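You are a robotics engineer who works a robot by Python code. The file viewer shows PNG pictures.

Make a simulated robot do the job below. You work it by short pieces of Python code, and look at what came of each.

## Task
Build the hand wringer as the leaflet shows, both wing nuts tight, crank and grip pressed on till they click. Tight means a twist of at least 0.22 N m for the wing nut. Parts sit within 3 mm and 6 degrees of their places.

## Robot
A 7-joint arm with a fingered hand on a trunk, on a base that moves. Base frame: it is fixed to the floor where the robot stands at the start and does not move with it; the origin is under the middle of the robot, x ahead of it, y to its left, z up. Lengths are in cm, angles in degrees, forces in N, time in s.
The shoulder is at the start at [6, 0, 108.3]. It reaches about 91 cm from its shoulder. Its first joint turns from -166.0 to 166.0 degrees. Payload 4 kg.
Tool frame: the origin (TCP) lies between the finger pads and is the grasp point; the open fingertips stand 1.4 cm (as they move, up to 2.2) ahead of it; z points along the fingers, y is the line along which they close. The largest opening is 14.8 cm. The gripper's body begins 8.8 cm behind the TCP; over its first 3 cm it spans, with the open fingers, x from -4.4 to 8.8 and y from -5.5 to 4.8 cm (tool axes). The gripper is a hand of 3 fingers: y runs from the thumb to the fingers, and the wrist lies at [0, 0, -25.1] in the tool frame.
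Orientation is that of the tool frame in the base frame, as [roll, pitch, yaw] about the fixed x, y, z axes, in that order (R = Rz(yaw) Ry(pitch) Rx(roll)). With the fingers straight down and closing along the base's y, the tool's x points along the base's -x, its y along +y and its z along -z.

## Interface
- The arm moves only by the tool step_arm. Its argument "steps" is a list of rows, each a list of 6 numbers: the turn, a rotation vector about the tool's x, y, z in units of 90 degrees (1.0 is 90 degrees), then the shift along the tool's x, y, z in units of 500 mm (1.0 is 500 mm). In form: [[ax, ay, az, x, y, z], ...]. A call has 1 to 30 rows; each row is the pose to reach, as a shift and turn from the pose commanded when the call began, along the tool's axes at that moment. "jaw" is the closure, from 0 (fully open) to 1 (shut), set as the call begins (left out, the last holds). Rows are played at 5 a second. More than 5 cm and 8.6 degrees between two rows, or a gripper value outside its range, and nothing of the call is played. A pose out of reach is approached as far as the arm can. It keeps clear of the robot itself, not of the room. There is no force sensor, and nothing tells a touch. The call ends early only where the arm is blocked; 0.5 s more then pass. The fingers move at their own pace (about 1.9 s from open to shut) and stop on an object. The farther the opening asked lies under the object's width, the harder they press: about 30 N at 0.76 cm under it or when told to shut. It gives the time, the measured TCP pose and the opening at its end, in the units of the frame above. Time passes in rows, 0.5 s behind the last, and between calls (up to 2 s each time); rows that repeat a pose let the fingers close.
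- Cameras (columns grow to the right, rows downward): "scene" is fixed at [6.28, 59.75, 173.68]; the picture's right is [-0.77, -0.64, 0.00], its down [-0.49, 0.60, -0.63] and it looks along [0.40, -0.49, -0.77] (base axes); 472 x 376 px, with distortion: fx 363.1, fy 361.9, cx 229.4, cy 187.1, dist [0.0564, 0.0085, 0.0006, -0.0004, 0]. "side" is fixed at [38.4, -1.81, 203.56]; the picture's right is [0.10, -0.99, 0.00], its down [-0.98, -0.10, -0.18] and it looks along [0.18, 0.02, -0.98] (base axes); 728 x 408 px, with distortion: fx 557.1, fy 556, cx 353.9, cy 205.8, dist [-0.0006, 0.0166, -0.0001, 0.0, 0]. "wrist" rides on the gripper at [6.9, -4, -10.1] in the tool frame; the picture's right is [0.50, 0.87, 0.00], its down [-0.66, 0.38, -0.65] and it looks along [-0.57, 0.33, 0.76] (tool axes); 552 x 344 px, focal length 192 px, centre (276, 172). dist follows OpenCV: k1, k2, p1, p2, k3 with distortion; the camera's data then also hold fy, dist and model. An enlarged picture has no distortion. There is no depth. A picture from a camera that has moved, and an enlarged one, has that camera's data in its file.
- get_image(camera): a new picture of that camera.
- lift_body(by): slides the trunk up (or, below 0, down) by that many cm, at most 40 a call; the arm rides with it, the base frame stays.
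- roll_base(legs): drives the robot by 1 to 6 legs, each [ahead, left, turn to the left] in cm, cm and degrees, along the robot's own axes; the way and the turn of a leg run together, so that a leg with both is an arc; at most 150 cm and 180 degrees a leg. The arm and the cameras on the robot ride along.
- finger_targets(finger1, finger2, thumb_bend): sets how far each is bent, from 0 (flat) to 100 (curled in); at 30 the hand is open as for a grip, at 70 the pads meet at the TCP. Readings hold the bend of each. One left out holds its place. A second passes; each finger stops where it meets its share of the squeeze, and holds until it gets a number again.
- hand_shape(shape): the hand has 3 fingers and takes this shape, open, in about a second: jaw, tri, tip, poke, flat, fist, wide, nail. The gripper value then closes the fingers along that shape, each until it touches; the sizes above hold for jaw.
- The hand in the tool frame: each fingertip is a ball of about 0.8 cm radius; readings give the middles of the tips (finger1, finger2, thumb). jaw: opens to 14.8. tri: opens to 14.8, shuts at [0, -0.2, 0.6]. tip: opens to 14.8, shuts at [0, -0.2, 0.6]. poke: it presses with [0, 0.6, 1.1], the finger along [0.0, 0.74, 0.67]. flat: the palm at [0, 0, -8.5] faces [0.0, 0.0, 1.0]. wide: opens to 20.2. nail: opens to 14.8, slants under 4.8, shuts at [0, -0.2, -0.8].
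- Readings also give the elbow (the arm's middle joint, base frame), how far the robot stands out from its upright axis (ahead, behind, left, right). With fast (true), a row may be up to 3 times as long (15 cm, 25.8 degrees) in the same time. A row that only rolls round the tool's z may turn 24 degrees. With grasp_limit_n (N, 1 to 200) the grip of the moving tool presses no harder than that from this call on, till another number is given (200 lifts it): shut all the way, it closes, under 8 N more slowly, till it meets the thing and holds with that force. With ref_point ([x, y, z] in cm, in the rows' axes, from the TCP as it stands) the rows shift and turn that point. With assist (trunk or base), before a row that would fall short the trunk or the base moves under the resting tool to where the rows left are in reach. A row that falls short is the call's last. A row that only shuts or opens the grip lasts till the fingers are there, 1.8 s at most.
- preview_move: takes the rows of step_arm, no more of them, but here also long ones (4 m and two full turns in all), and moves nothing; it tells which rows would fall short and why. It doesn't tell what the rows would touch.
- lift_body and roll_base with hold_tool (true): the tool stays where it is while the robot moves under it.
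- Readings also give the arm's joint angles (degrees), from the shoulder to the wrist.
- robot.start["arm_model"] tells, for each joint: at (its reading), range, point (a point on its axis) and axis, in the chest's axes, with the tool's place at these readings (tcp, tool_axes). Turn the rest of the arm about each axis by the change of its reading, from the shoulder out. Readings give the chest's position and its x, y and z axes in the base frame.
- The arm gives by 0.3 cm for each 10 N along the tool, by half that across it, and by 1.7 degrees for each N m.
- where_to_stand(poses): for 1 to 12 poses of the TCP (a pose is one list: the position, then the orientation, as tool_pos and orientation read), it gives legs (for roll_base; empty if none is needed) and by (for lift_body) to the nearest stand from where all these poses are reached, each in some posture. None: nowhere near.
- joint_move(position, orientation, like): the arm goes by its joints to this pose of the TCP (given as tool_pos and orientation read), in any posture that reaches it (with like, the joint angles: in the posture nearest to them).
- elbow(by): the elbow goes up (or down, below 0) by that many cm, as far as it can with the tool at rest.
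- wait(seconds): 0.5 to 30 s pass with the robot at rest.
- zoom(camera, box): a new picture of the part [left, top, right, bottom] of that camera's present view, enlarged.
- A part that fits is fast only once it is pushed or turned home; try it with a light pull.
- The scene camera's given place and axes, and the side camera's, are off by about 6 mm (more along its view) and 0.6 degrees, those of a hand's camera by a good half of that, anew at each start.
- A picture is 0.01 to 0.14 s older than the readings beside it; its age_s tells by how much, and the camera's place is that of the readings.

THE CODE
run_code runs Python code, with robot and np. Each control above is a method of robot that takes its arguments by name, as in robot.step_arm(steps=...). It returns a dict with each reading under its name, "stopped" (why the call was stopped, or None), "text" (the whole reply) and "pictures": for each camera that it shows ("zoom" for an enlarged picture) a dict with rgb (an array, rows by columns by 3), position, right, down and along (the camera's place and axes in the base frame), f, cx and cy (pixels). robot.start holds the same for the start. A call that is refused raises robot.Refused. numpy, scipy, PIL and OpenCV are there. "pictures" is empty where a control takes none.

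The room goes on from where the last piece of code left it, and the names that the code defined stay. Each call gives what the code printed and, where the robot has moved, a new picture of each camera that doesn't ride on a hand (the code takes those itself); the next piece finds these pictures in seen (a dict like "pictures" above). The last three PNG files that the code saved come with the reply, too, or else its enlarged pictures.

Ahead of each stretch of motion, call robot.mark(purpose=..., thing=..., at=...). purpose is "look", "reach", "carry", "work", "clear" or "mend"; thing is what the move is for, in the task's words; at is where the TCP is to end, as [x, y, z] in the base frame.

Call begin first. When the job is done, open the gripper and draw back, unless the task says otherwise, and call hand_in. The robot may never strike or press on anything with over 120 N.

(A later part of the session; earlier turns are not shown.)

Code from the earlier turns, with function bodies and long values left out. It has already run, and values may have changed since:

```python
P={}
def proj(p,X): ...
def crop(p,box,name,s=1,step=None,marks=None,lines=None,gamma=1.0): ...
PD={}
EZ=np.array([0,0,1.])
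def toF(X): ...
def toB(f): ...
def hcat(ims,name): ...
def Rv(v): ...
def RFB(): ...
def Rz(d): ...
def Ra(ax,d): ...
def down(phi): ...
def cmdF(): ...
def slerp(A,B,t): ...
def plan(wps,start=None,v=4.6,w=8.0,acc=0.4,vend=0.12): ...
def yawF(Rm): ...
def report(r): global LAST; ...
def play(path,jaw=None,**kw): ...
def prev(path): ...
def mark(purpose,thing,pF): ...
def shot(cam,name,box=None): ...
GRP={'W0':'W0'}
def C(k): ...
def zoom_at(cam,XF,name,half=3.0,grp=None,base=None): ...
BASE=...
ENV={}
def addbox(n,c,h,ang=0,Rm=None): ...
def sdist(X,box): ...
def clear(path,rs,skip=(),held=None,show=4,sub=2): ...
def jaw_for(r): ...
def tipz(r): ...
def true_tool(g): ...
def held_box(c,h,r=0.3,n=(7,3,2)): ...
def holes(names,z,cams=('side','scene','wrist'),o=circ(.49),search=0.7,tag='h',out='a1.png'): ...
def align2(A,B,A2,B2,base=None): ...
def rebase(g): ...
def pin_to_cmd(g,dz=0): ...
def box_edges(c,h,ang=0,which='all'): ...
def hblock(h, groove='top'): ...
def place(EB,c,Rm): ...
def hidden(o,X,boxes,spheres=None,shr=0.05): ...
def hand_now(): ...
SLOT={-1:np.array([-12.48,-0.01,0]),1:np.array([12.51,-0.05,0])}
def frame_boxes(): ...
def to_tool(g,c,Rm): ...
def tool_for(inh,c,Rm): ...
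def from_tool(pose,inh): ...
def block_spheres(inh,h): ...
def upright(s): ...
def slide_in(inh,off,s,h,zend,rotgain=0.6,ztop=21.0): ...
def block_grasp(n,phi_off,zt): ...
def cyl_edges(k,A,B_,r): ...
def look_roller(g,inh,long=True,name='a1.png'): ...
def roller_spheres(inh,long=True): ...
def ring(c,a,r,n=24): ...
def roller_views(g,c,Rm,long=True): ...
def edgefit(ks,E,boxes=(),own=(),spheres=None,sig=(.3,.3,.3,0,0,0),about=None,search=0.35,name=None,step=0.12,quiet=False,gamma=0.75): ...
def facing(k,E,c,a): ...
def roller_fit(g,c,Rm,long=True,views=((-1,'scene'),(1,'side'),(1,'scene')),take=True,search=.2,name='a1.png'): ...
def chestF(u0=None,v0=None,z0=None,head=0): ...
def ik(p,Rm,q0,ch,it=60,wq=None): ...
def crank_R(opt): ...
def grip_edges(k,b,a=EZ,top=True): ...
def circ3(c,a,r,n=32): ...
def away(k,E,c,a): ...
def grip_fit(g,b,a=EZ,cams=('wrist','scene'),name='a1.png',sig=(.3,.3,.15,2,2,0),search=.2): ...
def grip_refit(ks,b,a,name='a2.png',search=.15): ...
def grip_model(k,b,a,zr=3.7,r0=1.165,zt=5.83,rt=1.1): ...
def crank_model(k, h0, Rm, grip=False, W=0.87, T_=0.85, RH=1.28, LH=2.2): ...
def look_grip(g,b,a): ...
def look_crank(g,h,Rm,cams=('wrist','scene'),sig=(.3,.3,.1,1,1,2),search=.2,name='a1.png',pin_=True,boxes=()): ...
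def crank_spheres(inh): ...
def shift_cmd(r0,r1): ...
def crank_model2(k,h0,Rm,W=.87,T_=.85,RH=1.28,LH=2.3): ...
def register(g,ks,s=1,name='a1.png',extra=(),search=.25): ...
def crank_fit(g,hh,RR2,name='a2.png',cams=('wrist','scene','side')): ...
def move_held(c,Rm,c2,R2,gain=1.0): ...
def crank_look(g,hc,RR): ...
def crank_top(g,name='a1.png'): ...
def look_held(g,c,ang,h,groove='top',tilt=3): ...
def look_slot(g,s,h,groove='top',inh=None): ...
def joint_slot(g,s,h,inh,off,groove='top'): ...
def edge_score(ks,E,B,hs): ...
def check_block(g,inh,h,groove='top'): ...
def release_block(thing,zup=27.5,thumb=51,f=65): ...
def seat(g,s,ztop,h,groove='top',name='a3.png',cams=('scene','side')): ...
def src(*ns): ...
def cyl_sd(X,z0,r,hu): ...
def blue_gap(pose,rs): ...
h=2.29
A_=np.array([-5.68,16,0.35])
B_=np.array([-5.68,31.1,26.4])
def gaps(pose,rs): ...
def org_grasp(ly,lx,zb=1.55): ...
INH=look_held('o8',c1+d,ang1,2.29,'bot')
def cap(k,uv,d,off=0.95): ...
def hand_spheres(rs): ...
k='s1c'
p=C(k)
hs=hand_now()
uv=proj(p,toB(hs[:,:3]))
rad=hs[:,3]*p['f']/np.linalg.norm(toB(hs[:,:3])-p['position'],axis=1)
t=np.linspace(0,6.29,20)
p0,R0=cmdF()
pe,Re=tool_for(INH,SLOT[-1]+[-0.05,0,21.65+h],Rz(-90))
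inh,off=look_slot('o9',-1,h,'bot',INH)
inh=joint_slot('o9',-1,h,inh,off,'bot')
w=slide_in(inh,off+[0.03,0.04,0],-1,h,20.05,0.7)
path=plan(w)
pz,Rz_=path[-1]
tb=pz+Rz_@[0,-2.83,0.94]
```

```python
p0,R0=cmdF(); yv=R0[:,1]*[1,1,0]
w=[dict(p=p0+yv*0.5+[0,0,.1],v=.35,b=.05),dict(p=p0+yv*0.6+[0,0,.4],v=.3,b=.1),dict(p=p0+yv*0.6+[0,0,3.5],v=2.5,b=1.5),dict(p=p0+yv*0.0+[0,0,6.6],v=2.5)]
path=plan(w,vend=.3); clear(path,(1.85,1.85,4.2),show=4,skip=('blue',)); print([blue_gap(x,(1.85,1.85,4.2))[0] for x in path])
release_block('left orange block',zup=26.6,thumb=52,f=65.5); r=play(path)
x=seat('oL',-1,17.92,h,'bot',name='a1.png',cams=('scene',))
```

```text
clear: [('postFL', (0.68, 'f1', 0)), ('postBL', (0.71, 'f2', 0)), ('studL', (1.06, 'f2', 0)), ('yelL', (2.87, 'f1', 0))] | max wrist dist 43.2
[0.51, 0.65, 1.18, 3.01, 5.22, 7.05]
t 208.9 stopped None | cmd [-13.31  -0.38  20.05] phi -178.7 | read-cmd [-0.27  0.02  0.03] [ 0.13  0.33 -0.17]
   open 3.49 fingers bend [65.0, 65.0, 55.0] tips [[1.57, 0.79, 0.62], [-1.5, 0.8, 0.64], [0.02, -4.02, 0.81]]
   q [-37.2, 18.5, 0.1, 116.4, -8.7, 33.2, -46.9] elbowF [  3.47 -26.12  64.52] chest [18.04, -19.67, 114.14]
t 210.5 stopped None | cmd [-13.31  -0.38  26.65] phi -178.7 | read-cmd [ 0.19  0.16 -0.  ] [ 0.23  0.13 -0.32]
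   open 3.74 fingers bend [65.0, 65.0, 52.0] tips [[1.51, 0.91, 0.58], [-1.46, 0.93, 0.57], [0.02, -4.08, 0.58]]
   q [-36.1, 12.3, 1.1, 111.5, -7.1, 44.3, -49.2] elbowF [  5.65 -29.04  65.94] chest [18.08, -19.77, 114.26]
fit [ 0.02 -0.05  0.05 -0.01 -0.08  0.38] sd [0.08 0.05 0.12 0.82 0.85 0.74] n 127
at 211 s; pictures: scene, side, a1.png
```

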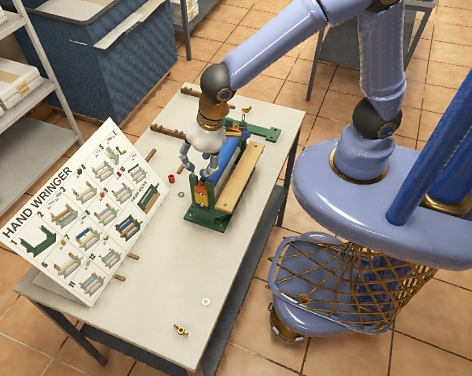

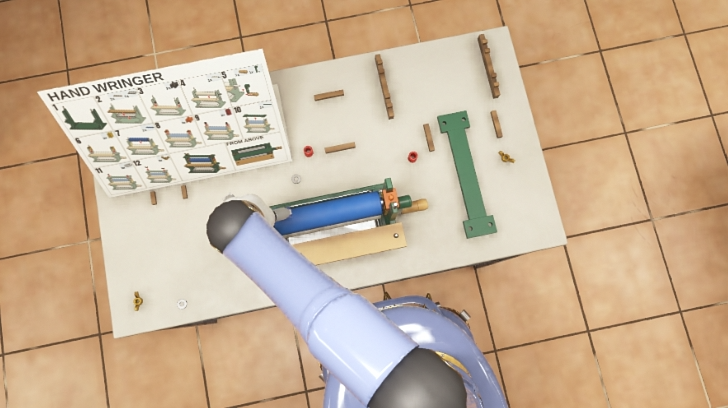

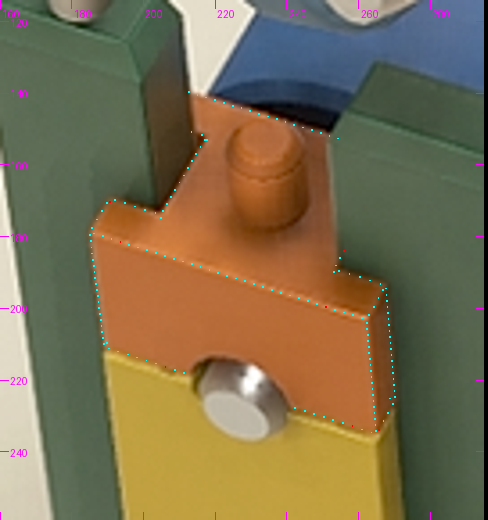

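```python
addbox('orgL',SLOT[-1]+[0,0,16.8],[1.88,1.26,1.15],90); addbox('pegL',SLOT[-1]+[0,0,18.6],[.5,.5,.65])
def torus_sil(k,c,a,Rc,rw,n=40,which=(-1,1),sel=None):
    o=toF(C(k)['position']); a=np.array(a,float); e1=np.cross(a,[1,0,0] if abs(a[0])<.8 else [0,1,0]); e1/=np.linalg.norm(e1); e2=np.cross(a,e1); t=np.linspace(0,2*np.pi,n+1)
    rad=np.cos(t)[:,None]*e1+np.sin(t)[:,None]*e2; tan=np.cross(a,rad); Q=np.array(c)+Rc*rad; v=Q-o; v/=np.linalg.norm(v,axis=1)[:,None]; nn=np.cross(tan,v); nn/=np.linalg.norm(nn,axis=1)[:,None]; nn*=np.sign((nn*rad).sum(1))[:,None]; E=[]
    for s in which:
        X=Q+s*rw*nn; fr=(rad@(o-np.array(c)))
        for i in range(n):
            if sel=='front' and fr[i]<0: continue
            if sel=='back' and fr[i]>0: continue
            E.append((X[i],X[i+1]))
    return E
SPR=dict(R=.82,w=.21,H=2.75)
def spring_edges(k,c,a):
    R_,w_,H_=SPR['R'],SPR['w'],SPR['H']; c=np.array(c,float); a=np.array(a,float)
    return torus_sil(k,c-a*w_,a,R_,w_)+torus_sil(k,c-a*(H_-w_),a,R_,w_,which=(1,),sel='front')+cyl_edges(k,c-a*.4,c-a*(H_-.3),R_+w_-.02)
def spring_fit(ks,c,a=EZ,sig=(.2,.2,.05,0,0,0),search=.2,name='a1.png',sph=None,boxes=()):
    c=np.array(c,float); a=np.array(a,float)
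    for rep in range(2):
        x=edgefit(ks,{k:spring_edges(k,c,a) for k in ks},boxes=boxes,spheres=sph,sig=sig,about=c,search=[search,.06][rep],step=.08,name=name if rep else None,quiet=not rep); c=c+x[:3]; a=Rv(np.radians(x[3:]))@a
    print('spring top',c,'tilt',a[:2]*57.3); return c,a
SP={}
for n,c,nm in(('spr1',[-1.65,17.25,2.75],'a1.png'),('spr2',[21.26,11.27,2.75],'a2.png')):
    for cam in('side','scene'): zoom_at(cam,np.array(c)-[0,0,1],n+cam,half=3,base=BASE[cam])
    SP[n]=spring_fit([n+'side',n+'scene'],c,sig=(.2,.2,.15,0,0,0),name=nm)[0]
def spring_grasp(c,phi,lean=0,zt=2.6,yo=1.75):
    R_=down(phi)@Ra([0,1,0],-lean); ball=np.array([c[0],c[1],zt-.6]); return ball+R_[:,1]*yo-R_[:,2]*.6,R_
for phi in(235,245,255):
    g,Rg=spring_grasp(SP['spr1'],phi); print(phi); clear([(g+[0,0,d],Rg) for d in(8,6,4,2,0)],(.8,.8,4.1),show=4)
```

```text
fit [ 0.    0.   -0.01  0.    0.   -0.  ] sd [0.02 0.02 0.05 0.   0.   0.  ] n 286
spring top [-1.67 17.28  2.7 ] tilt [ 0. -0.]
fit [-0. -0. -0.  0. -0.  0.] sd [0.03 0.03 0.11 0.   0.   0.  ] n 162
spring top [21.22 11.18  2.73] tilt [-0. -0.]
235
clear: [('spr1', (0.07, 'f2', 4)), ('leaf', (0.45, 'f2', 4)), ('table', (1.18, 'f1', 4)), ('sup1', (2.25, 'th', 4))] | max wrist dist 55.6
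245
clear: [('spr1', (0.02, 'f2', 4)), ('leaf', (1.02, 'f2', 4)), ('table', (1.18, 'f1', 4)), ('sup1', (2.64, 'th', 4))] | max wrist dist 55.4
255
clear: [('spr1', (0.08, 'f2', 4)), ('table', (1.18, 'f1', 4)), ('leaf', (1.53, 'f2', 4)), ('sup1', (2.97, 'f1', 4))] | max wrist dist 55.2
at 211 s; pictures: a1.png, a2.png
```

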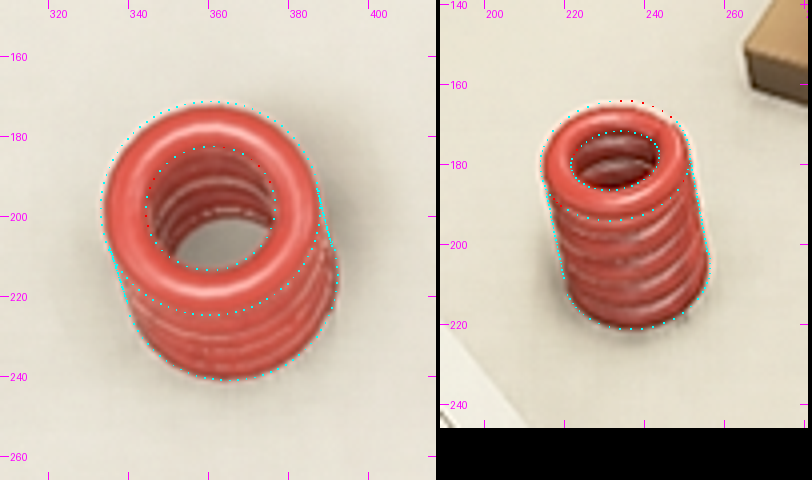

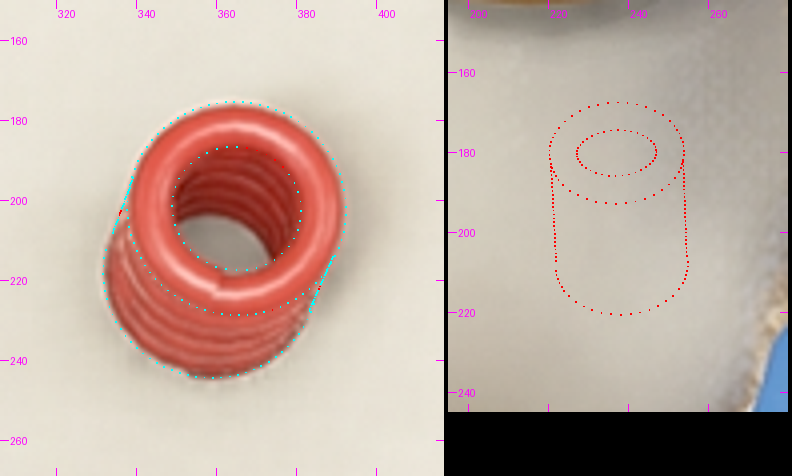

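```python
SPR.update(R=.80,w=.2,H=2.7)
g,Rg=spring_grasp(SP['spr1'],250,0,2.5,1.75); pre=g+[0,0,3.6]; p0,R0=cmdF()
w=[dict(p=[-8,6.5,26],R=slerp(R0,Rg,.35),b=4),dict(p=pre+[.8,-1.5,7],R=Rg,b=4),dict(p=pre,v=2.5)]
path=plan(w); clear(path,(.8,.8,4.1),show=5); prev(path)
mark('reach','left spring',g)
r=robot.finger_targets(finger1=70,finger2=70,thumb_bend=52); report(r)
r=play(path,grasp_limit_n=6)
shot('wrist','s2'); GRP['s2']='s2'; pin_to_cmd('s2'); zoom_at('wrist',SP['spr1']-[0,0,1],'s2z',half=3,grp='s2',base=P['s2'])
c,_=spring_fit(['s2z'],SP['spr1'],sig=(.3,.3,.08,0,0,0),search=.3,sph=hand_now()); crop('s2',[0,0,552,344],'a2.png',s=2)
```

```text
clear: [('studL', (1.08, 'f1', 1)), ('spr1', (2.06, 'f2', 12)), ('leaf', (2.74, 'f2', 12)), ('postBL', (3.82, 'f1', 1)), ('postFL', (4.1, 'f1', 0))] | max wrist dist 55.0
13 rows; every row is in reach
fingertips at the last pose, as now bent (base frame): [[69.1, 10.1, 85.7], [69.3, 13.1, 85.7], [74.2, 11.4, 85.7]]
t 211.5 stopped None | cmd [-13.31  -0.38  26.65] phi -178.7 | read-cmd [ 0.18  0.16 -0.04] [ 0.03  0.23 -0.29]
   open 3.19 fingers bend [69.0, 69.0, 52.0] tips [[0.71, 0.49, 0.68], [-0.85, 0.51, 0.65], [0.02, -4.08, 0.58]]
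   q [-36.1, 12.4, 1.1, 111.5, -7.2, 44.3, -49.1] elbowF [  5.65 -29.04  65.94] chest [18.08, -19.77, 114.26]
t 214.5 stopped None | cmd [-2.27 15.63  6.1 ] phi -110.0 | read-cmd [ 0.13  0.06 -0.04] [-0.16 -0.15  0.07]
   open 3.11 fingers bend [70.0, 70.0, 52.0] tips [[0.68, 0.35, 0.62], [-0.85, 0.4, 0.66], [0.02, -4.08, 0.58]]
   q [-9.6, 54.0, 8.9, 80.4, -10.2, 46.5, -138.4] elbowF [ 6.81 -8.49 50.99] chest [18.1, -19.77, 114.23]
fit [ 0.   -0.01  0.01 -0.   -0.    0.  ] sd [0.04 0.02 0.07 0.   0.   0.  ] n 103
spring top [-1.82 17.21  2.74] tilt [-0.  0.]
at 215 s; pictures: scene, side, a1.png, a2.png
```

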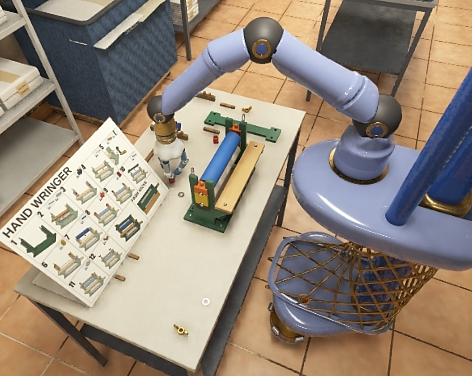

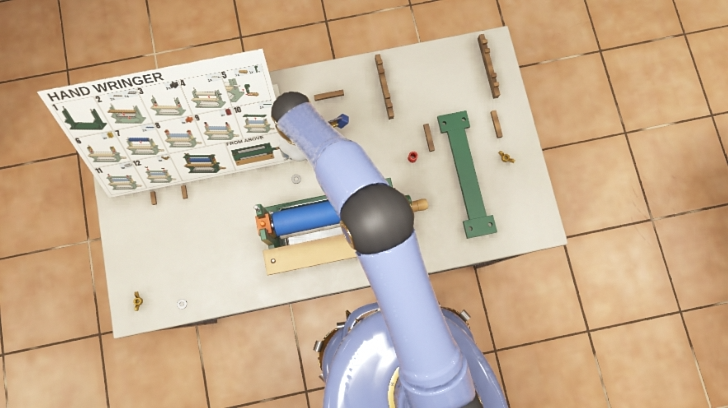

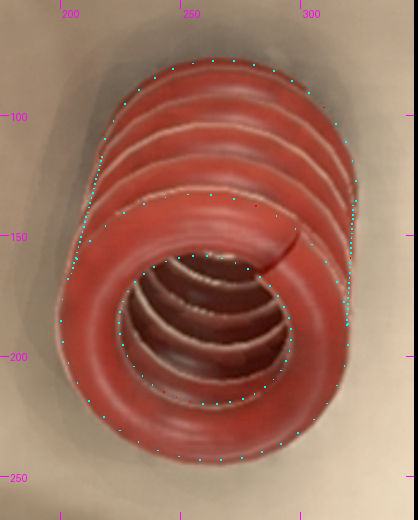

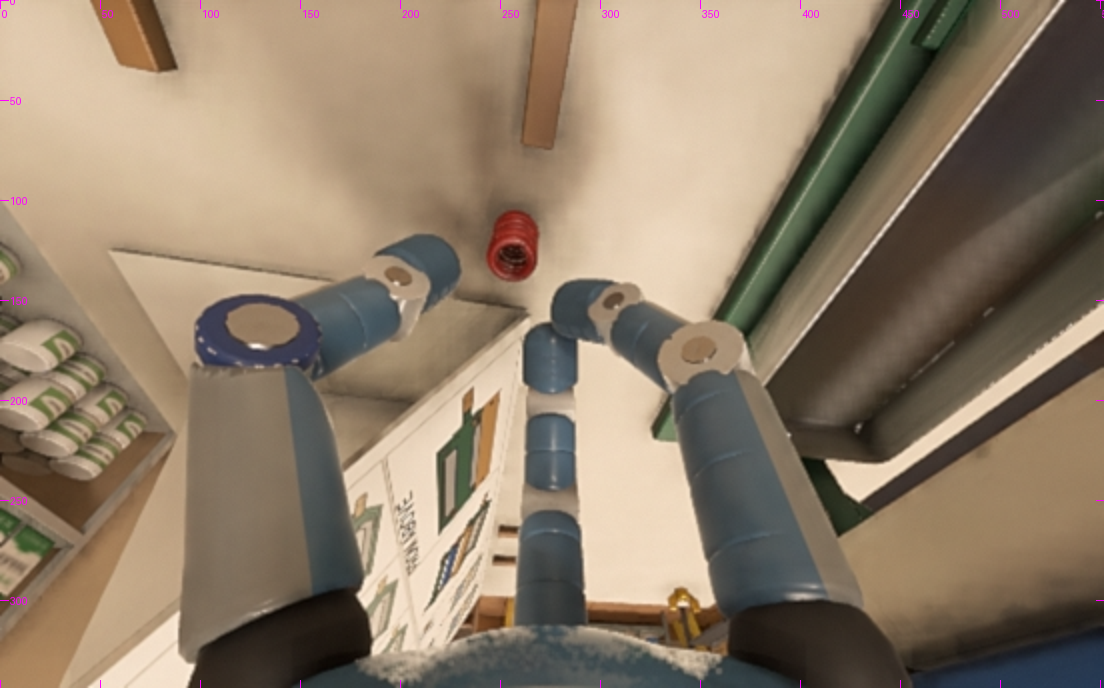

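```python
g,Rg=spring_grasp(c,250,0,2.5,1.72); g+=Rg[:,0]*0.05
w=[dict(p=g+[0,0,2.0],v=1.3,b=.5),dict(p=g+[0,0,.25],v=1.0,b=.2),dict(p=g-Rg[:,1]*.42,v=.4)]
r=play(plan(w))
r=robot.finger_targets(thumb_bend=66); report(r)
def look_spring(g_,c,a=EZ,name='a1.png'):
    shot('wrist',g_); GRP[g_]=g_; pin_to_cmd(g_); zoom_at('wrist',np.array(c)-[0,0,1],g_+'z',half=3,grp=g_,base=P[g_])
    c,a=spring_fit([g_+'z'],c,a,sig=(.2,.2,.1,3,3,0),search=.2,sph=hand_now(),name=name); t,Rt=true_tool(g_); inh=(Rt.T@(c-t),Rt.T@a); print('in hand',inh); return inh
SIN=look_spring('s3',c); crop('s3',[120,0,432,250],'a2.png',s=3)
```

```text
t 215.9 stopped None | cmd [-2.22 15.97  2.5 ] phi -110.0 | read-cmd [ 0.2   0.09 -0.03] [-0.07 -0.19  0.07]
   open 3.11 fingers bend [70.0, 70.0, 52.0] tips [[0.68, 0.35, 0.62], [-0.85, 0.4, 0.66], [0.02, -4.08, 0.58]]
   q [-9.7, 58.5, 8.7, 78.7, -11.0, 43.7, -138.0] elbowF [ 6.27 -7.09 48.35] chest [18.1, -19.78, 114.23]
t 217.1 stopped None | cmd [-2.22 15.97  2.5 ] phi -110.0 | read-cmd [ 0.2   0.09 -0.02] [ 0.03 -0.22 -0.03]
   open 2.11 fingers bend [70.0, 70.0, 60.0] tips [[0.68, 0.35, 0.62], [-0.85, 0.4, 0.66], [0.06, -3.11, 0.96]]
   q [-9.7, 58.5, 8.7, 78.8, -11.0, 43.6, -138.0] elbowF [ 6.27 -7.09 48.35] chest [18.1, -19.78, 114.23]
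fit [ 0.01 -0.01  0.02  0.19  0.08 -0.  ] sd [0.06 0.02 0.08 1.09 1.36 0.  ] n 98
spring top [-1.83 17.06  2.79] tilt [ 0.33 -0.93]
in hand (array([-0.01, -1.15, -0.29]), array([ 0.02,  0.01, -1.  ]))
at 217 s; pictures: scene, side, a1.png, a2.png
```

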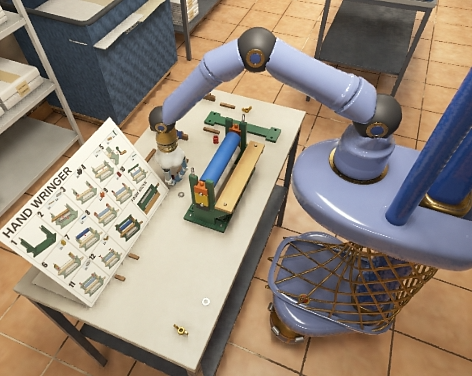

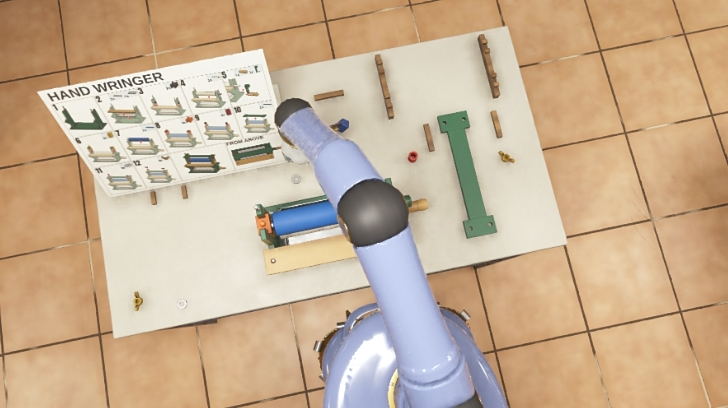

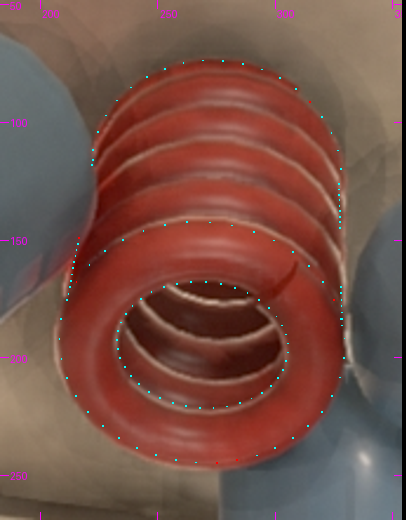

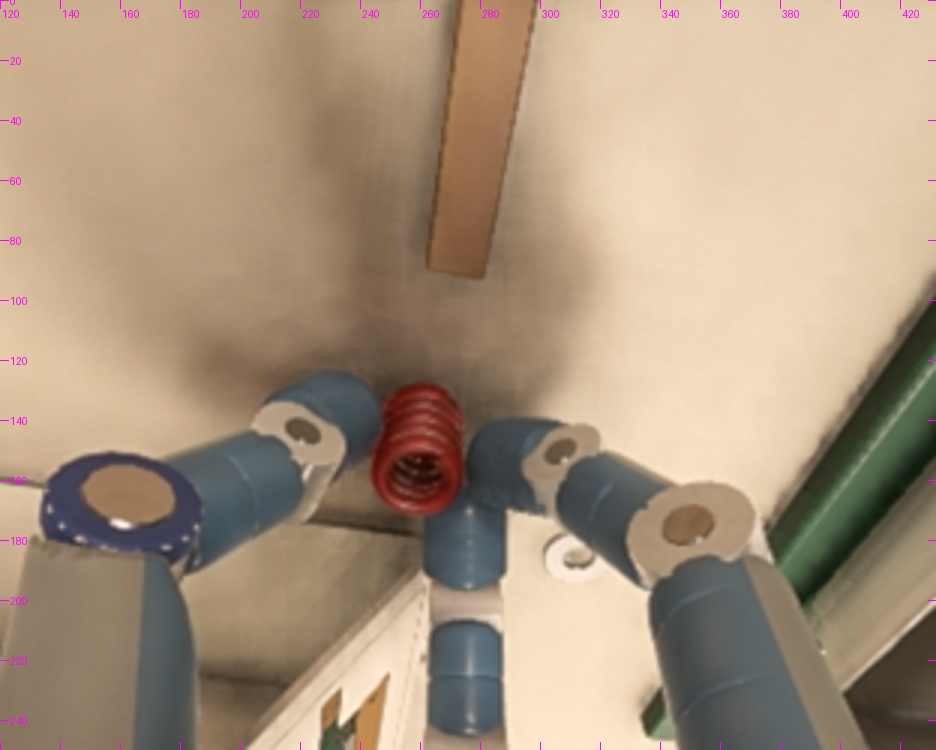

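```python
ENV.pop('spr1',None)
def spring_sph(inh): return np.array([list(inh[0]-inh[1]*z+.8*np.array([np.cos(t),np.sin(t),0]))+[.2] for z in(.2,1.3,2.5) for t in np.arange(8)*np.pi/4])
p0,R0=cmdF(); Re=down(180); pe=SLOT[-1]+[-0.1,0,21.2+2.7]-Re@SIN[0]
w=[dict(p=p0+[0,-.3,3.5],v=2.0,b=1.5),dict(p=[-2.5,11.5,19.5],R=slerp(R0,Re,.4),b=5),dict(p=pe+[5.5,3.5,4.2],R=Re,b=3),dict(p=pe+[.0,-.1,3.6],v=2.6,b=1.2),dict(p=pe,v=1.2)]
path=plan(w); clear(path,(.8,.8,3.1),held=spring_sph(SIN),show=6); prev(path)
mark('carry','left spring',pe-[0,0,3.25])
r=play(path)
def spring_slot(g_,s,inh):
    shot('wrist',g_); GRP[g_]=g_; pin_to_cmd(g_); t,Rt=true_tool(g_); c=t+Rt@inh[0]; a=Rt@inh[1]; hs=hand_now()
    zoom_at('wrist',c-[0,0,3.2],g_+'z',half=5,grp=g_,base=P[g_])
    c,a=spring_fit([g_+'z'],c,a,sig=(.15,.15,.08,3,3,0),search=.15,sph=hs,name=None,boxes=frame_boxes())
    sb=[(c-a*1.35,np.array([.95,.95,1.35]),np.eye(3))]
    E,B=place(hblock(2.29,'bot'),SLOT[s]+[0,0,17.95],Rz(90))
    y=edgefit([g_+'z'],upright(s),boxes=sb+B,own=frame_boxes(),spheres=hs,sig=(.3,.3,.12,0,0,0),search=.22)
    edgefit([g_+'z'],spring_edges(g_+'z',c,a)+[(p+y[:3],q+y[:3]) for p,q in upright(s)+E if p[2]>17.9],own=B+frame_boxes(),spheres=hs,sig=(0,)*6,search=.04,name='a1.png',quiet=True)
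    zoom_at('scene',c-[0,0,2.5],g_+'c',half=4,base=BASE['scene'])
    print('wrist: bottom rel slot',c-a*2.7-y[:3]-SLOT[s])
    keep=PD[g_].copy(); PD[g_][:3]-=RFB()@y[:3]
    c2,a2=spring_fit([g_+'z',g_+'c'],c-y[:3],a,sig=(.15,.15,.15,2,2,0),search=.12,sph=hs,name='a2.png',boxes=frame_boxes()); PD[g_]=keep
    print('joint: bottom rel slot',c2-a2*2.7-SLOT[s]); return c2,a2
cS,aS=spring_slot('s4',-1,SIN)
```

```text
clear: [('postBL', (0.37, 'held', 15)), ('postFL', (0.42, 'held', 15)), ('studL', (0.77, 'f2', 15)), ('table', (1.51, 'held', 0)), ('leaf', (1.68, 'f2', 0)), ('pegL', (1.95, 'held', 15))] | max wrist dist 55.4
16 rows; every row is in reach
fingertips at the last pose, as now bent (base frame): [[50.9, 18.1, 103.2], [52.4, 18.5, 103.2], [52.6, 15.2, 103.0]]
t 221.1 stopped None | cmd [-13.73  -0.02  23.61] phi 180.0 | read-cmd [0.15 0.11 0.02] [-0.2  -0.2  -0.23]
   open 1.63 fingers bend [69.0, 70.0, 63.0] tips [[0.74, 0.49, 0.68], [-0.65, 0.52, 0.6], [0.02, -2.45, 0.81]]
   q [-36.3, 23.0, -2.1, 100.5, 0.9, 56.7, -56.2] elbowF [  2.42 -23.91  63.61] chest [18.09, -19.77, 114.23]
fit [ 0.   -0.01 -0.    0.29  0.11  0.  ] sd [0.04 0.06 0.07 1.53 1.59 0.  ] n 57
spring top [-12.61  -0.05  23.9 ] tilt [-0.47 -1.46]
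fit [-0.17 -0.01 -0.    0.   -0.   -0.  ] sd [0.03 0.04 0.1  0.   0.   0.  ] n 159
wrist: bottom rel slot [ 0.07  0.04 21.2 ]
fit [ 0.    0.01 -0.02  0.13 -0.1  -0.  ] sd [0.03 0.04 0.06 1.36 1.36 0.  ] n 78
spring top [-12.46  -0.01  23.83] tilt [-0.58 -1.8 ]
joint: bottom rel slot [ 0.05  0.08 21.13]
at 221 s; pictures: scene, side, a1.png, a2.png
```

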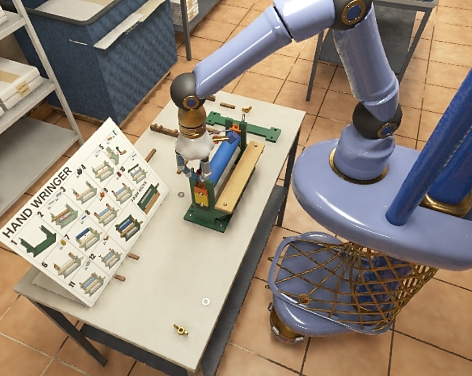

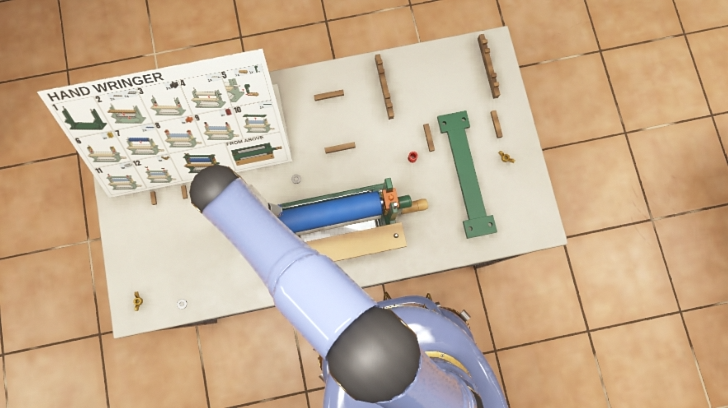

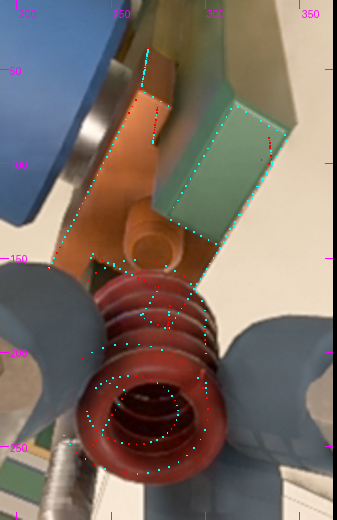

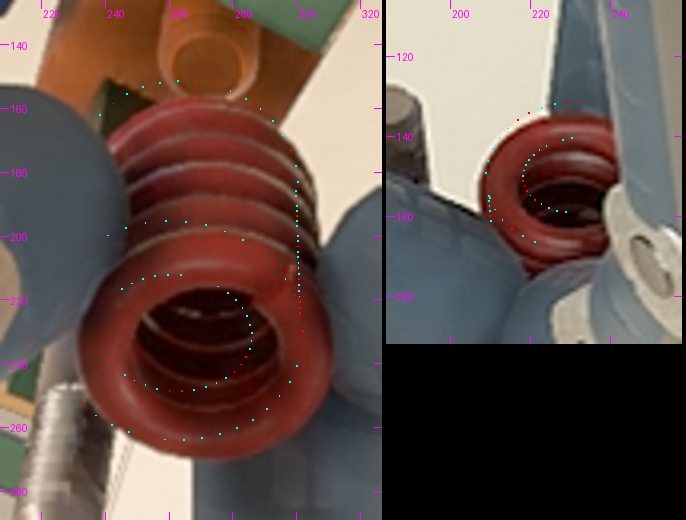

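```python
SIN2=(SIN[0]+[0,0.33,0],SIN[1]); cS,aS=spring_slot('s4',-1,SIN2)
```

```text
fit [-0.   -0.01 -0.    0.78 -0.3   0.  ] sd [0.04 0.06 0.07 1.54 1.57 0.  ] n 59
spring top [-12.9   -0.07  23.89] tilt [-2.29 -2.8 ]
fit [-0.16 -0.02  0.01  0.   -0.   -0.  ] sd [0.03 0.04 0.1  0.   0.   0.  ] n 146
wrist: bottom rel slot [-0.14  0.09 21.18]
fit [-0.   -0.01  0.    0.27 -0.09  0.  ] sd [0.03 0.04 0.05 1.21 1.24 0.  ] n 112
spring top [-12.73  -0.08  23.9 ] tilt [-2.54 -3.52]
joint: bottom rel slot [-0.14  0.09 21.2 ]
at 221 s; pictures: a1.png, a2.png
```

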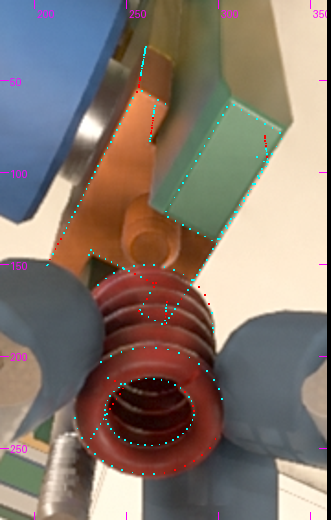

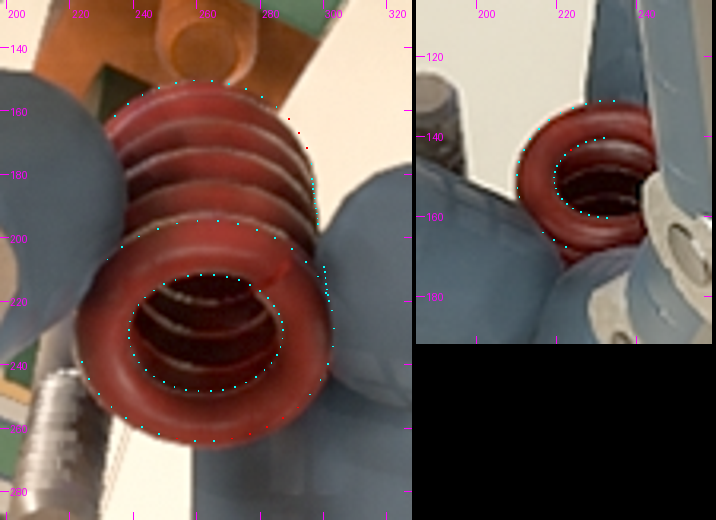

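```python
def spring_down(cS,aS,s,dpeg=(0,0),gain=(.2,.8),zb=17.98):
    bot=cS-aS*2.7; rv=np.cross(aS,EZ)*[gain[1],gain[0],0]; Rr=Rv(rv); p,Rc=cmdF(); d=SLOT[s]+[dpeg[0],dpeg[1],0]-bot; d[2]=0; p1=bot+Rr@(p-bot)+d
    return [dict(p=p1-[0,0,.25],R=Rr@Rc,v=.4,b=.1),dict(p=p1-[0,0,bot[2]-19.5],v=.8,b=.1),dict(p=p1-[0,0,bot[2]-zb],v=.45)]
path=plan(spring_down(cS,aS,-1,(0.0,-0.03))); r=play(path)
t,Rt=true_tool('s4'); SIN3=(Rt.T@(cS+[-.16,-.02,0]-t),Rt.T@aS)
shot('wrist','s5'); GRP['s5']='s5'; pin_to_cmd('s5'); t,Rt=true_tool('s5'); c=t+Rt@SIN3[0]
zoom_at('wrist',c-[0,0,1.5],'s5z',half=4,grp='s5',base=P['s5']); spring_fit(['s5z'],c,Rt@SIN3[1],sig=(.15,.15,.2,3,3,0),search=.15,sph=hand_now(),boxes=frame_boxes(),name=None); print('expected',c)
zoom_at('scene',SLOT[-1]+[0,0,19.5],'s5c',half=4,base=BASE['scene']); hcat([crop('s5z',[110,0,440,344],None,s=1.9),crop('s5c',[130,80,340,300],None,s=3)],'a1.png')
```

```text
t 222.8 stopped None | cmd [-13.57  -0.02  20.4 ] phi 180.0 | read-cmd [-0.01  0.07  0.08] [ 0.11  0.09 -0.25]
   open 1.62 fingers bend [69.0, 70.0, 63.0] tips [[0.74, 0.49, 0.68], [-0.65, 0.52, 0.6], [0.02, -2.45, 0.81]]
   q [-34.2, 26.7, -1.1, 101.0, 3.1, 54.3, -58.6] elbowF [  1.93 -22.1   62.57] chest [18.08, -19.79, 114.24]
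fit [ 0.   -0.   -0.    0.32  0.29  0.  ] sd [0.05 0.08 0.13 2.23 1.96 0.  ] n 60
spring top [-12.73  -0.07  20.7 ] tilt [-0.55 -1.99]
expected [-12.73  -0.1   20.67]
at 223 s; pictures: scene, side, a1.png
```

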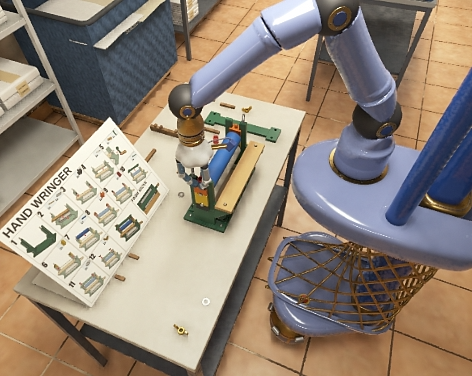

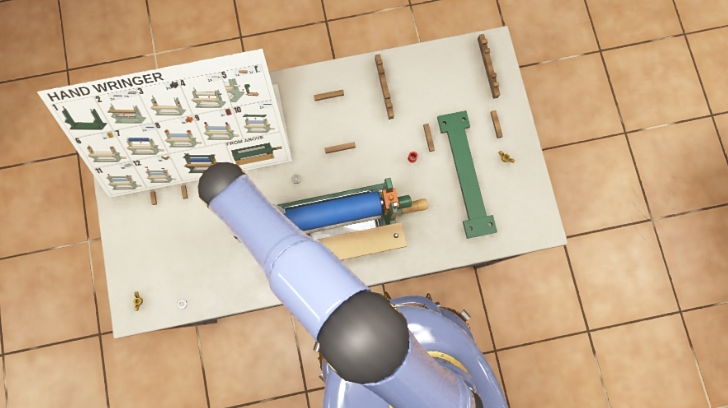

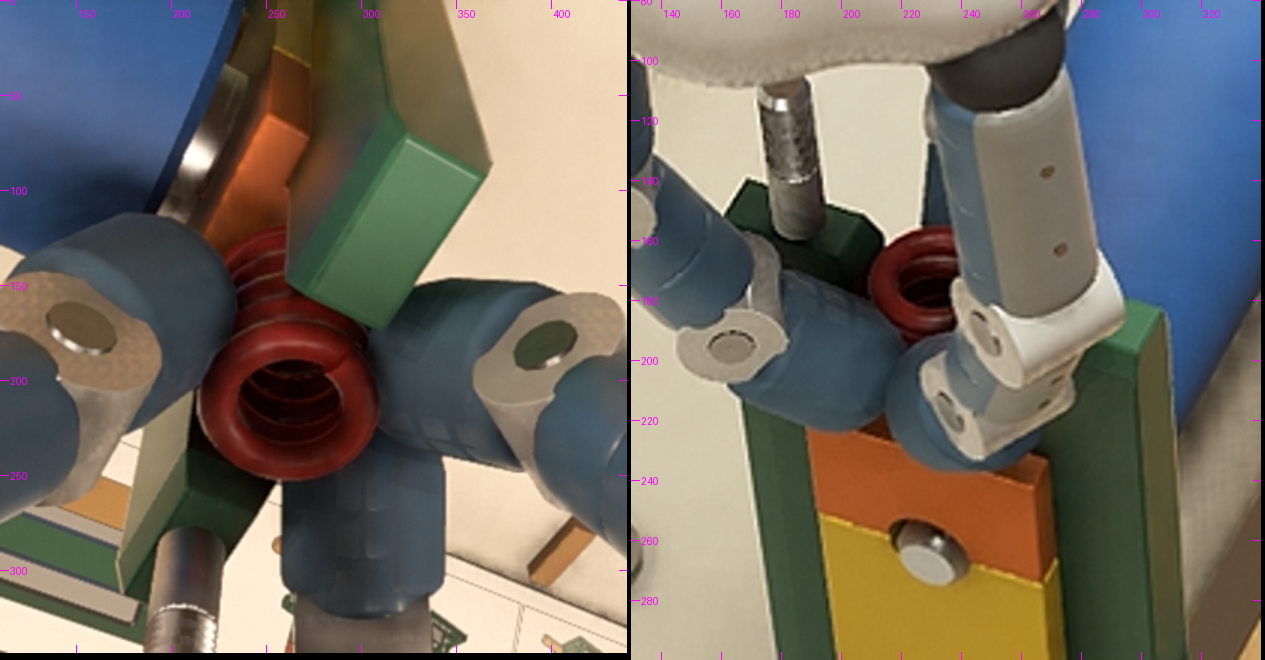

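```python
p0,R0=cmdF(); yv=R0[:,1]*[1,1,0]
w=[dict(p=p0+yv*0.65+[0,0,.05],v=.4,b=.05),dict(p=p0+yv*0.75+[0,0,.4],v=.3,b=.1),dict(p=p0+yv*0.75+[0,0,3.2],v=2.5,b=1.5),dict(p=p0+yv*0.2+[0,0,6.4],v=2.5)]
path=plan(w,vend=.3); clear(path,(.8,.8,4.1),show=4)
release_block('left spring',zup=26.8,thumb=52,f=70); r=play(path)
c=SLOT[-1]+[0,0,20.65]; zoom_at('scene',c-[0,0,1.5],'s6c',half=4,base=BASE['scene'])
spring_fit(['s6c'],c,sig=(.1,.1,.3,2,2,0),boxes=frame_boxes(),sph=hand_now()); crop('s6c',[130,80,340,300],'a2.png',s=3)
```

```text
clear: [('postFL', (0.57, 'f1', 0)), ('postBL', (0.58, 'f2', 0)), ('pegL', (0.66, 'f2', 0)), ('studL', (1.04, 'f2', 0))] | max wrist dist 49.7
t 224.1 stopped None | cmd [-13.57  -0.02  20.4 ] phi 180.0 | read-cmd [0.04 0.11 0.07] [ 0.11  0.09 -0.25]
   open 2.74 fingers bend [69.0, 70.0, 54.0] tips [[0.73, 0.38, 0.6], [-0.67, 0.29, 0.57], [-0.01, -3.72, 0.57]]
   q [-34.2, 26.8, -1.1, 101.0, 3.1, 54.1, -58.6] elbowF [  1.6  -22.16  62.4 ] chest [18.09, -19.78, 114.23]
t 225.8 stopped None | cmd [-13.77  -0.02  26.8 ] phi 180.0 | read-cmd [ 0.1   0.05 -0.13] [ 0.11  0.19 -0.25]
   open 3.13 fingers bend [70.0, 70.0, 52.0] tips [[0.73, 0.38, 0.6], [-0.67, 0.29, 0.57], [0.0, -4.12, 0.63]]
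   q [-34.1, 22.1, -0.7, 96.0, 2.5, 63.8, -57.7] elbowF [  2.98 -24.13  63.79] chest [18.09, -19.76, 114.23]
fit [ 0.   -0.01  0.01  0.43  0.38 -0.  ] sd [0.08 0.05 0.11 1.36 1.42 0.  ] n 112
spring top [-12.43  -0.05  20.88] tilt [ 0.78 -0.92]
at 226 s; pictures: scene, side, a1.png, a2.png
```

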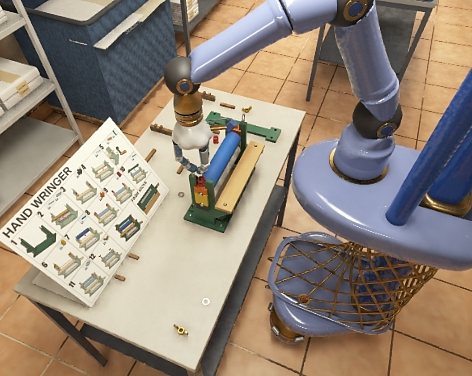

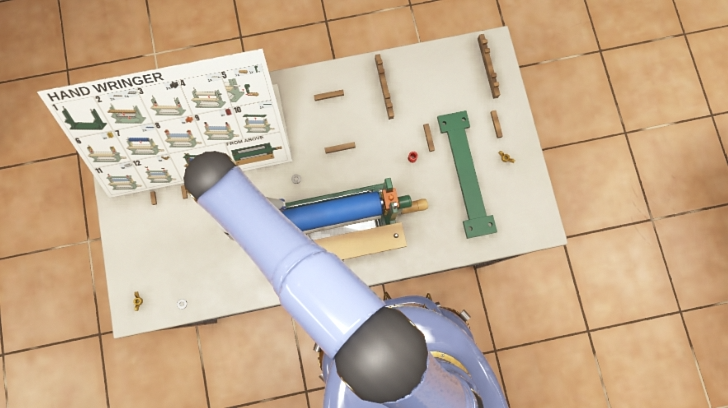

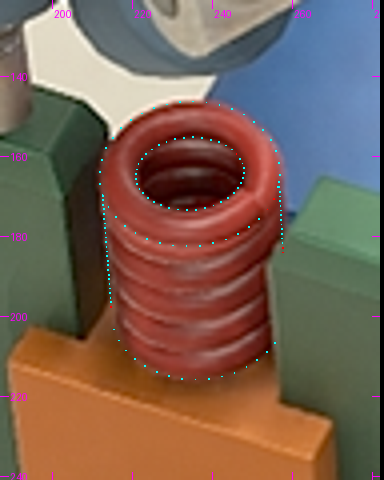

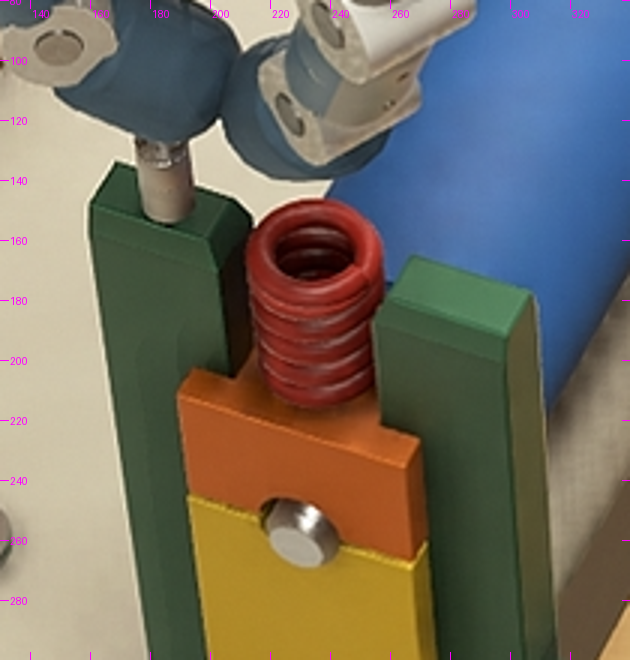

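```python
addbox('sprL',SLOT[-1]+[0,0,19.35],[1.0,1.0,1.4])
g,Rg=spring_grasp(SP['spr2'],180,0,2.5,1.75); pre=g+[0,0,3.6]; p0,R0=cmdF()
w=[dict(p=[-4,6,27],b=5),dict(p=pre+[-3,0.5,14],R=Rg,b=8),dict(p=pre+[0,0,4],b=2),dict(p=pre,v=2.5)]
path=plan(w); clear(path+[(g,Rg)],(.8,.8,4.1),show=6); prev(path)
mark('reach','right spring',g)
r=play(path,grasp_limit_n=5)
shot('wrist','s7'); GRP['s7']='s7'; pin_to_cmd('s7'); zoom_at('wrist',SP['spr2']-[0,0,1],'s7z',half=3,grp='s7',base=P['s7'])
c,_=spring_fit(['s7z'],SP['spr2'],sig=(.3,.3,.08,0,0,0),search=.3,sph=hand_now())
cl=SLOT[-1]+[0,0,20.7]
for cam in('side','scene'): zoom_at(cam,cl-[0,0,1.5],'sL'+cam,half=4,base=BASE[cam])
spring_fit(['sLside','sLscene'],cl,sig=(.15,.15,.3,2,2,0),boxes=frame_boxes(),name='a2.png')
```

```text
clear: [('spr2', (0.36, 'f1', 13)), ('table', (1.08, 'f1', 13)), ('stk1', (1.28, 'th', 13)), ('studL', (1.46, 'f2', 0)), ('plate', (4.2, 'f1', 13)), ('postBL', (4.32, 'f2', 0))] | max wrist dist 50.1
13 rows; every row is in reach
fingertips at the last pose, as now bent (base frame): [[71.5, -10.3, 85.7], [73.0, -9.9, 85.7], [73.7, -14.4, 85.8]]
t 228.8 stopped None | cmd [19.47 11.18  6.1 ] phi 180.0 | read-cmd [0.25 0.1  0.03] [-0.1   0.1  -0.03]
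   open 3.13 fingers bend [70.0, 70.0, 52.0] tips [[0.73, 0.38, 0.6], [-0.67, 0.29, 0.57], [0.0, -4.12, 0.63]]
   q [4.3, 46.3, -5.9, 96.6, 7.2, 37.6, -104.5] elbowF [ 14.61 -10.77  54.65] chest [18.11, -19.78, 114.22]
fit [-0.01 -0.    0.   -0.   -0.    0.  ] sd [0.02 0.04 0.07 0.   0.   0.  ] n 112
spring top [21.03 11.12  2.74] tilt [-0.  0.]
fit [ 0.01 -0.    0.    0.    0.23 -0.  ] sd [0.02 0.02 0.04 1.12 1.04 0.  ] n 198
spring top [-12.38   0.    20.81] tilt [0.38 0.19]
at 229 s; pictures: scene, side, a1.png, a2.png
```

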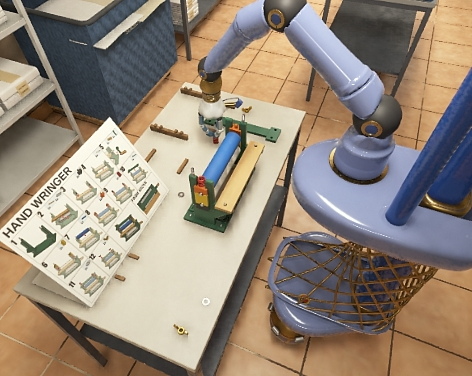

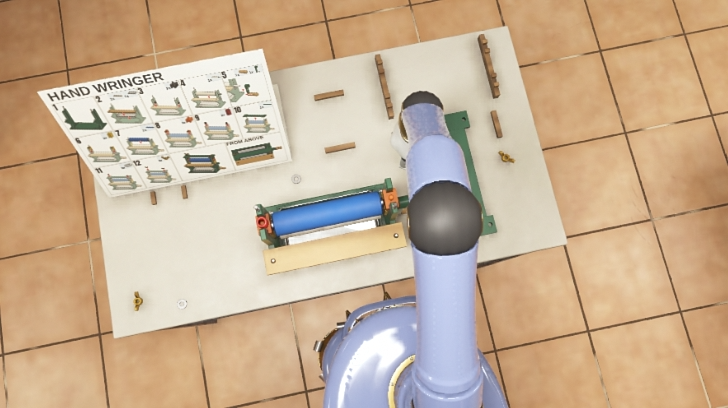

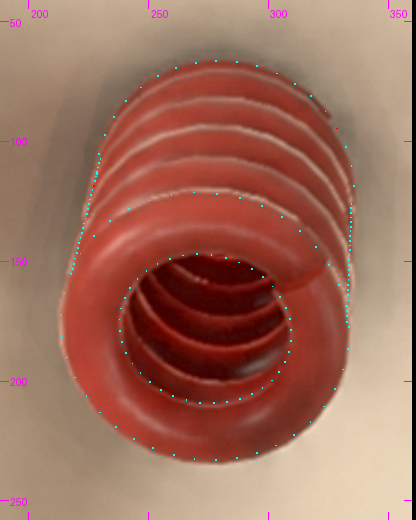

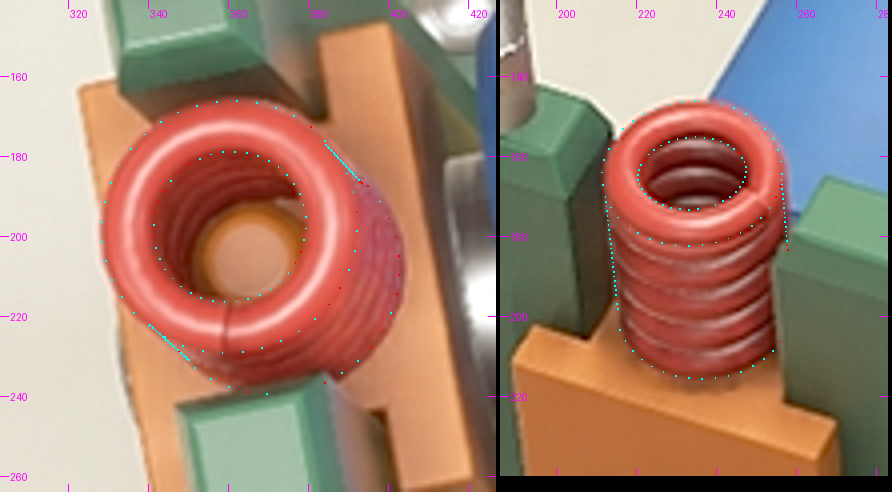

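```python
g,Rg=spring_grasp(c,180,0,2.5,1.72)
w=[dict(p=g+[0,0,2.0],v=1.3,b=.5),dict(p=g+[0,0,.25],v=1.0,b=.2),dict(p=g-Rg[:,1]*.45,v=.4)]
r=play(plan(w))
r=robot.finger_targets(thumb_bend=65); report(r)
SIN=look_spring('s8',c)
```

```text
t 230.1 stopped None | cmd [19.76 11.12  2.5 ] phi 180.0 | read-cmd [ 0.17 -0.04 -0.02] [ 0.    0.1  -0.03]
   open 3.13 fingers bend [70.0, 70.0, 52.0] tips [[0.73, 0.38, 0.6], [-0.67, 0.29, 0.57], [0.0, -4.12, 0.63]]
   q [4.2, 50.8, -6.6, 96.0, 9.3, 33.8, -106.5] elbowF [14.58 -9.19 52.45] chest [18.15, -19.78, 114.16]
t 231.4 stopped None | cmd [19.76 11.12  2.5 ] phi 180.0 | read-cmd [ 0.15 -0.05 -0.01] [ 0.    0.1  -0.03]
   open 2.27 fingers bend [70.0, 70.0, 59.0] tips [[0.73, 0.38, 0.6], [-0.67, 0.29, 0.57], [-0.01, -3.32, 0.78]]
   q [4.2, 50.7, -6.6, 96.0, 9.3, 33.8, -106.4] elbowF [14.53 -9.36 52.43] chest [18.15, -19.76, 114.16]
fit [ 0.   -0.01  0.02  0.17 -0.5  -0.  ] sd [0.03 0.06 0.08 1.28 1.02 0.  ] n 112
spring top [21.01 11.21  2.79] tilt [-1.17 -1.29]
in hand (array([-0.09, -1.24, -0.29]), array([ 0.02,  0.02, -1.  ]))
at 231 s; pictures: scene, side, a1.png
```

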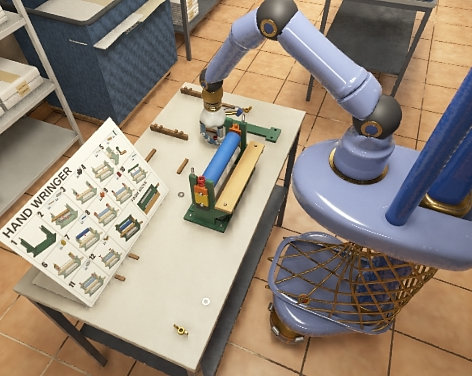

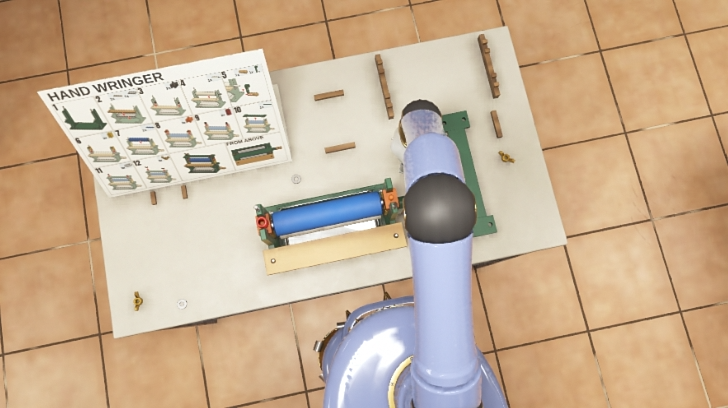

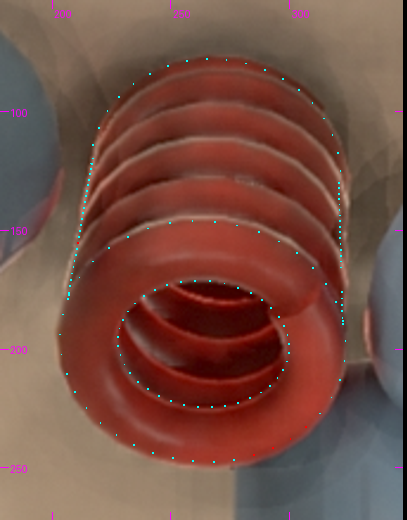

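```python
ENV.pop('spr2',None); SIN=(np.array([0,-0.9,-0.29]),np.array([0.02,0.03,-1]))
p0,R0=cmdF(); Re=down(180); pe=SLOT[1]+[-0.1,0,21.25+2.7]-Re@SIN[0]
w=[dict(p=p0+[0,0,3.5],v=1.6,b=1.5),dict(p=[17,10,20],b=5),dict(p=pe+[1,4,2.8],R=Re,b=2.5),dict(p=pe+[.0,.1,1.8],v=2.2,b=1.0),dict(p=pe,v=1.0)]
path=[(p0,R0)]*4+plan(w); clear(path,(.8,.8,2.7),held=spring_sph(SIN),show=5)
mark('carry','right spring',pe-[0,0,3.25])
r=play(path)
cS,aS=spring_slot('s9',1,SIN)
```

```text
clear: [('table', (0.09, 'held', 0)), ('postFR', (0.42, 'held', 14)), ('postBR', (0.42, 'held', 14)), ('studR', (0.46, 'f1', 14)), ('pegR', (2.0, 'held', 14))] | max wrist dist 49.5
t 234.9 stopped None | cmd [11.51 -0.05 23.66] phi 180.0 | read-cmd [ 0.1  -0.01 -0.05] [ 0.    0.1  -0.03]
   open 1.47 fingers bend [69.0, 67.0, 63.0] tips [[0.77, 0.48, 0.69], [-0.87, 0.68, 0.77], [0.05, -2.35, 0.66]]
   q [-6.7, 11.0, -6.4, 118.2, 1.7, 51.0, -90.9] elbowF [ 11.23 -27.67  66.28] chest [18.13, -19.77, 114.16]
fit [-0.01 -0.02 -0.    0.6   0.88  0.  ] sd [0.04 0.06 0.07 1.7  1.55 0.  ] n 49
spring top [12.39 -0.08 23.94] tilt [ 0.57 -2.79]
fit [-0.07  0.06 -0.   -0.    0.    0.  ] sd [0.03 0.04 0.09 0.   0.   0.  ] n 139
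wrist: bottom rel slot [-0.08  0.05 21.24]
fit [ 0.    0.   -0.    0.19  0.16  0.  ] sd [0.03 0.04 0.04 1.4  1.27 0.  ] n 81
spring top [12.47 -0.14 23.91] tilt [ 1.   -3.21]
joint: bottom rel slot [-0.09  0.06 21.21]
at 235 s; pictures: scene, side, a1.png, a2.png
```

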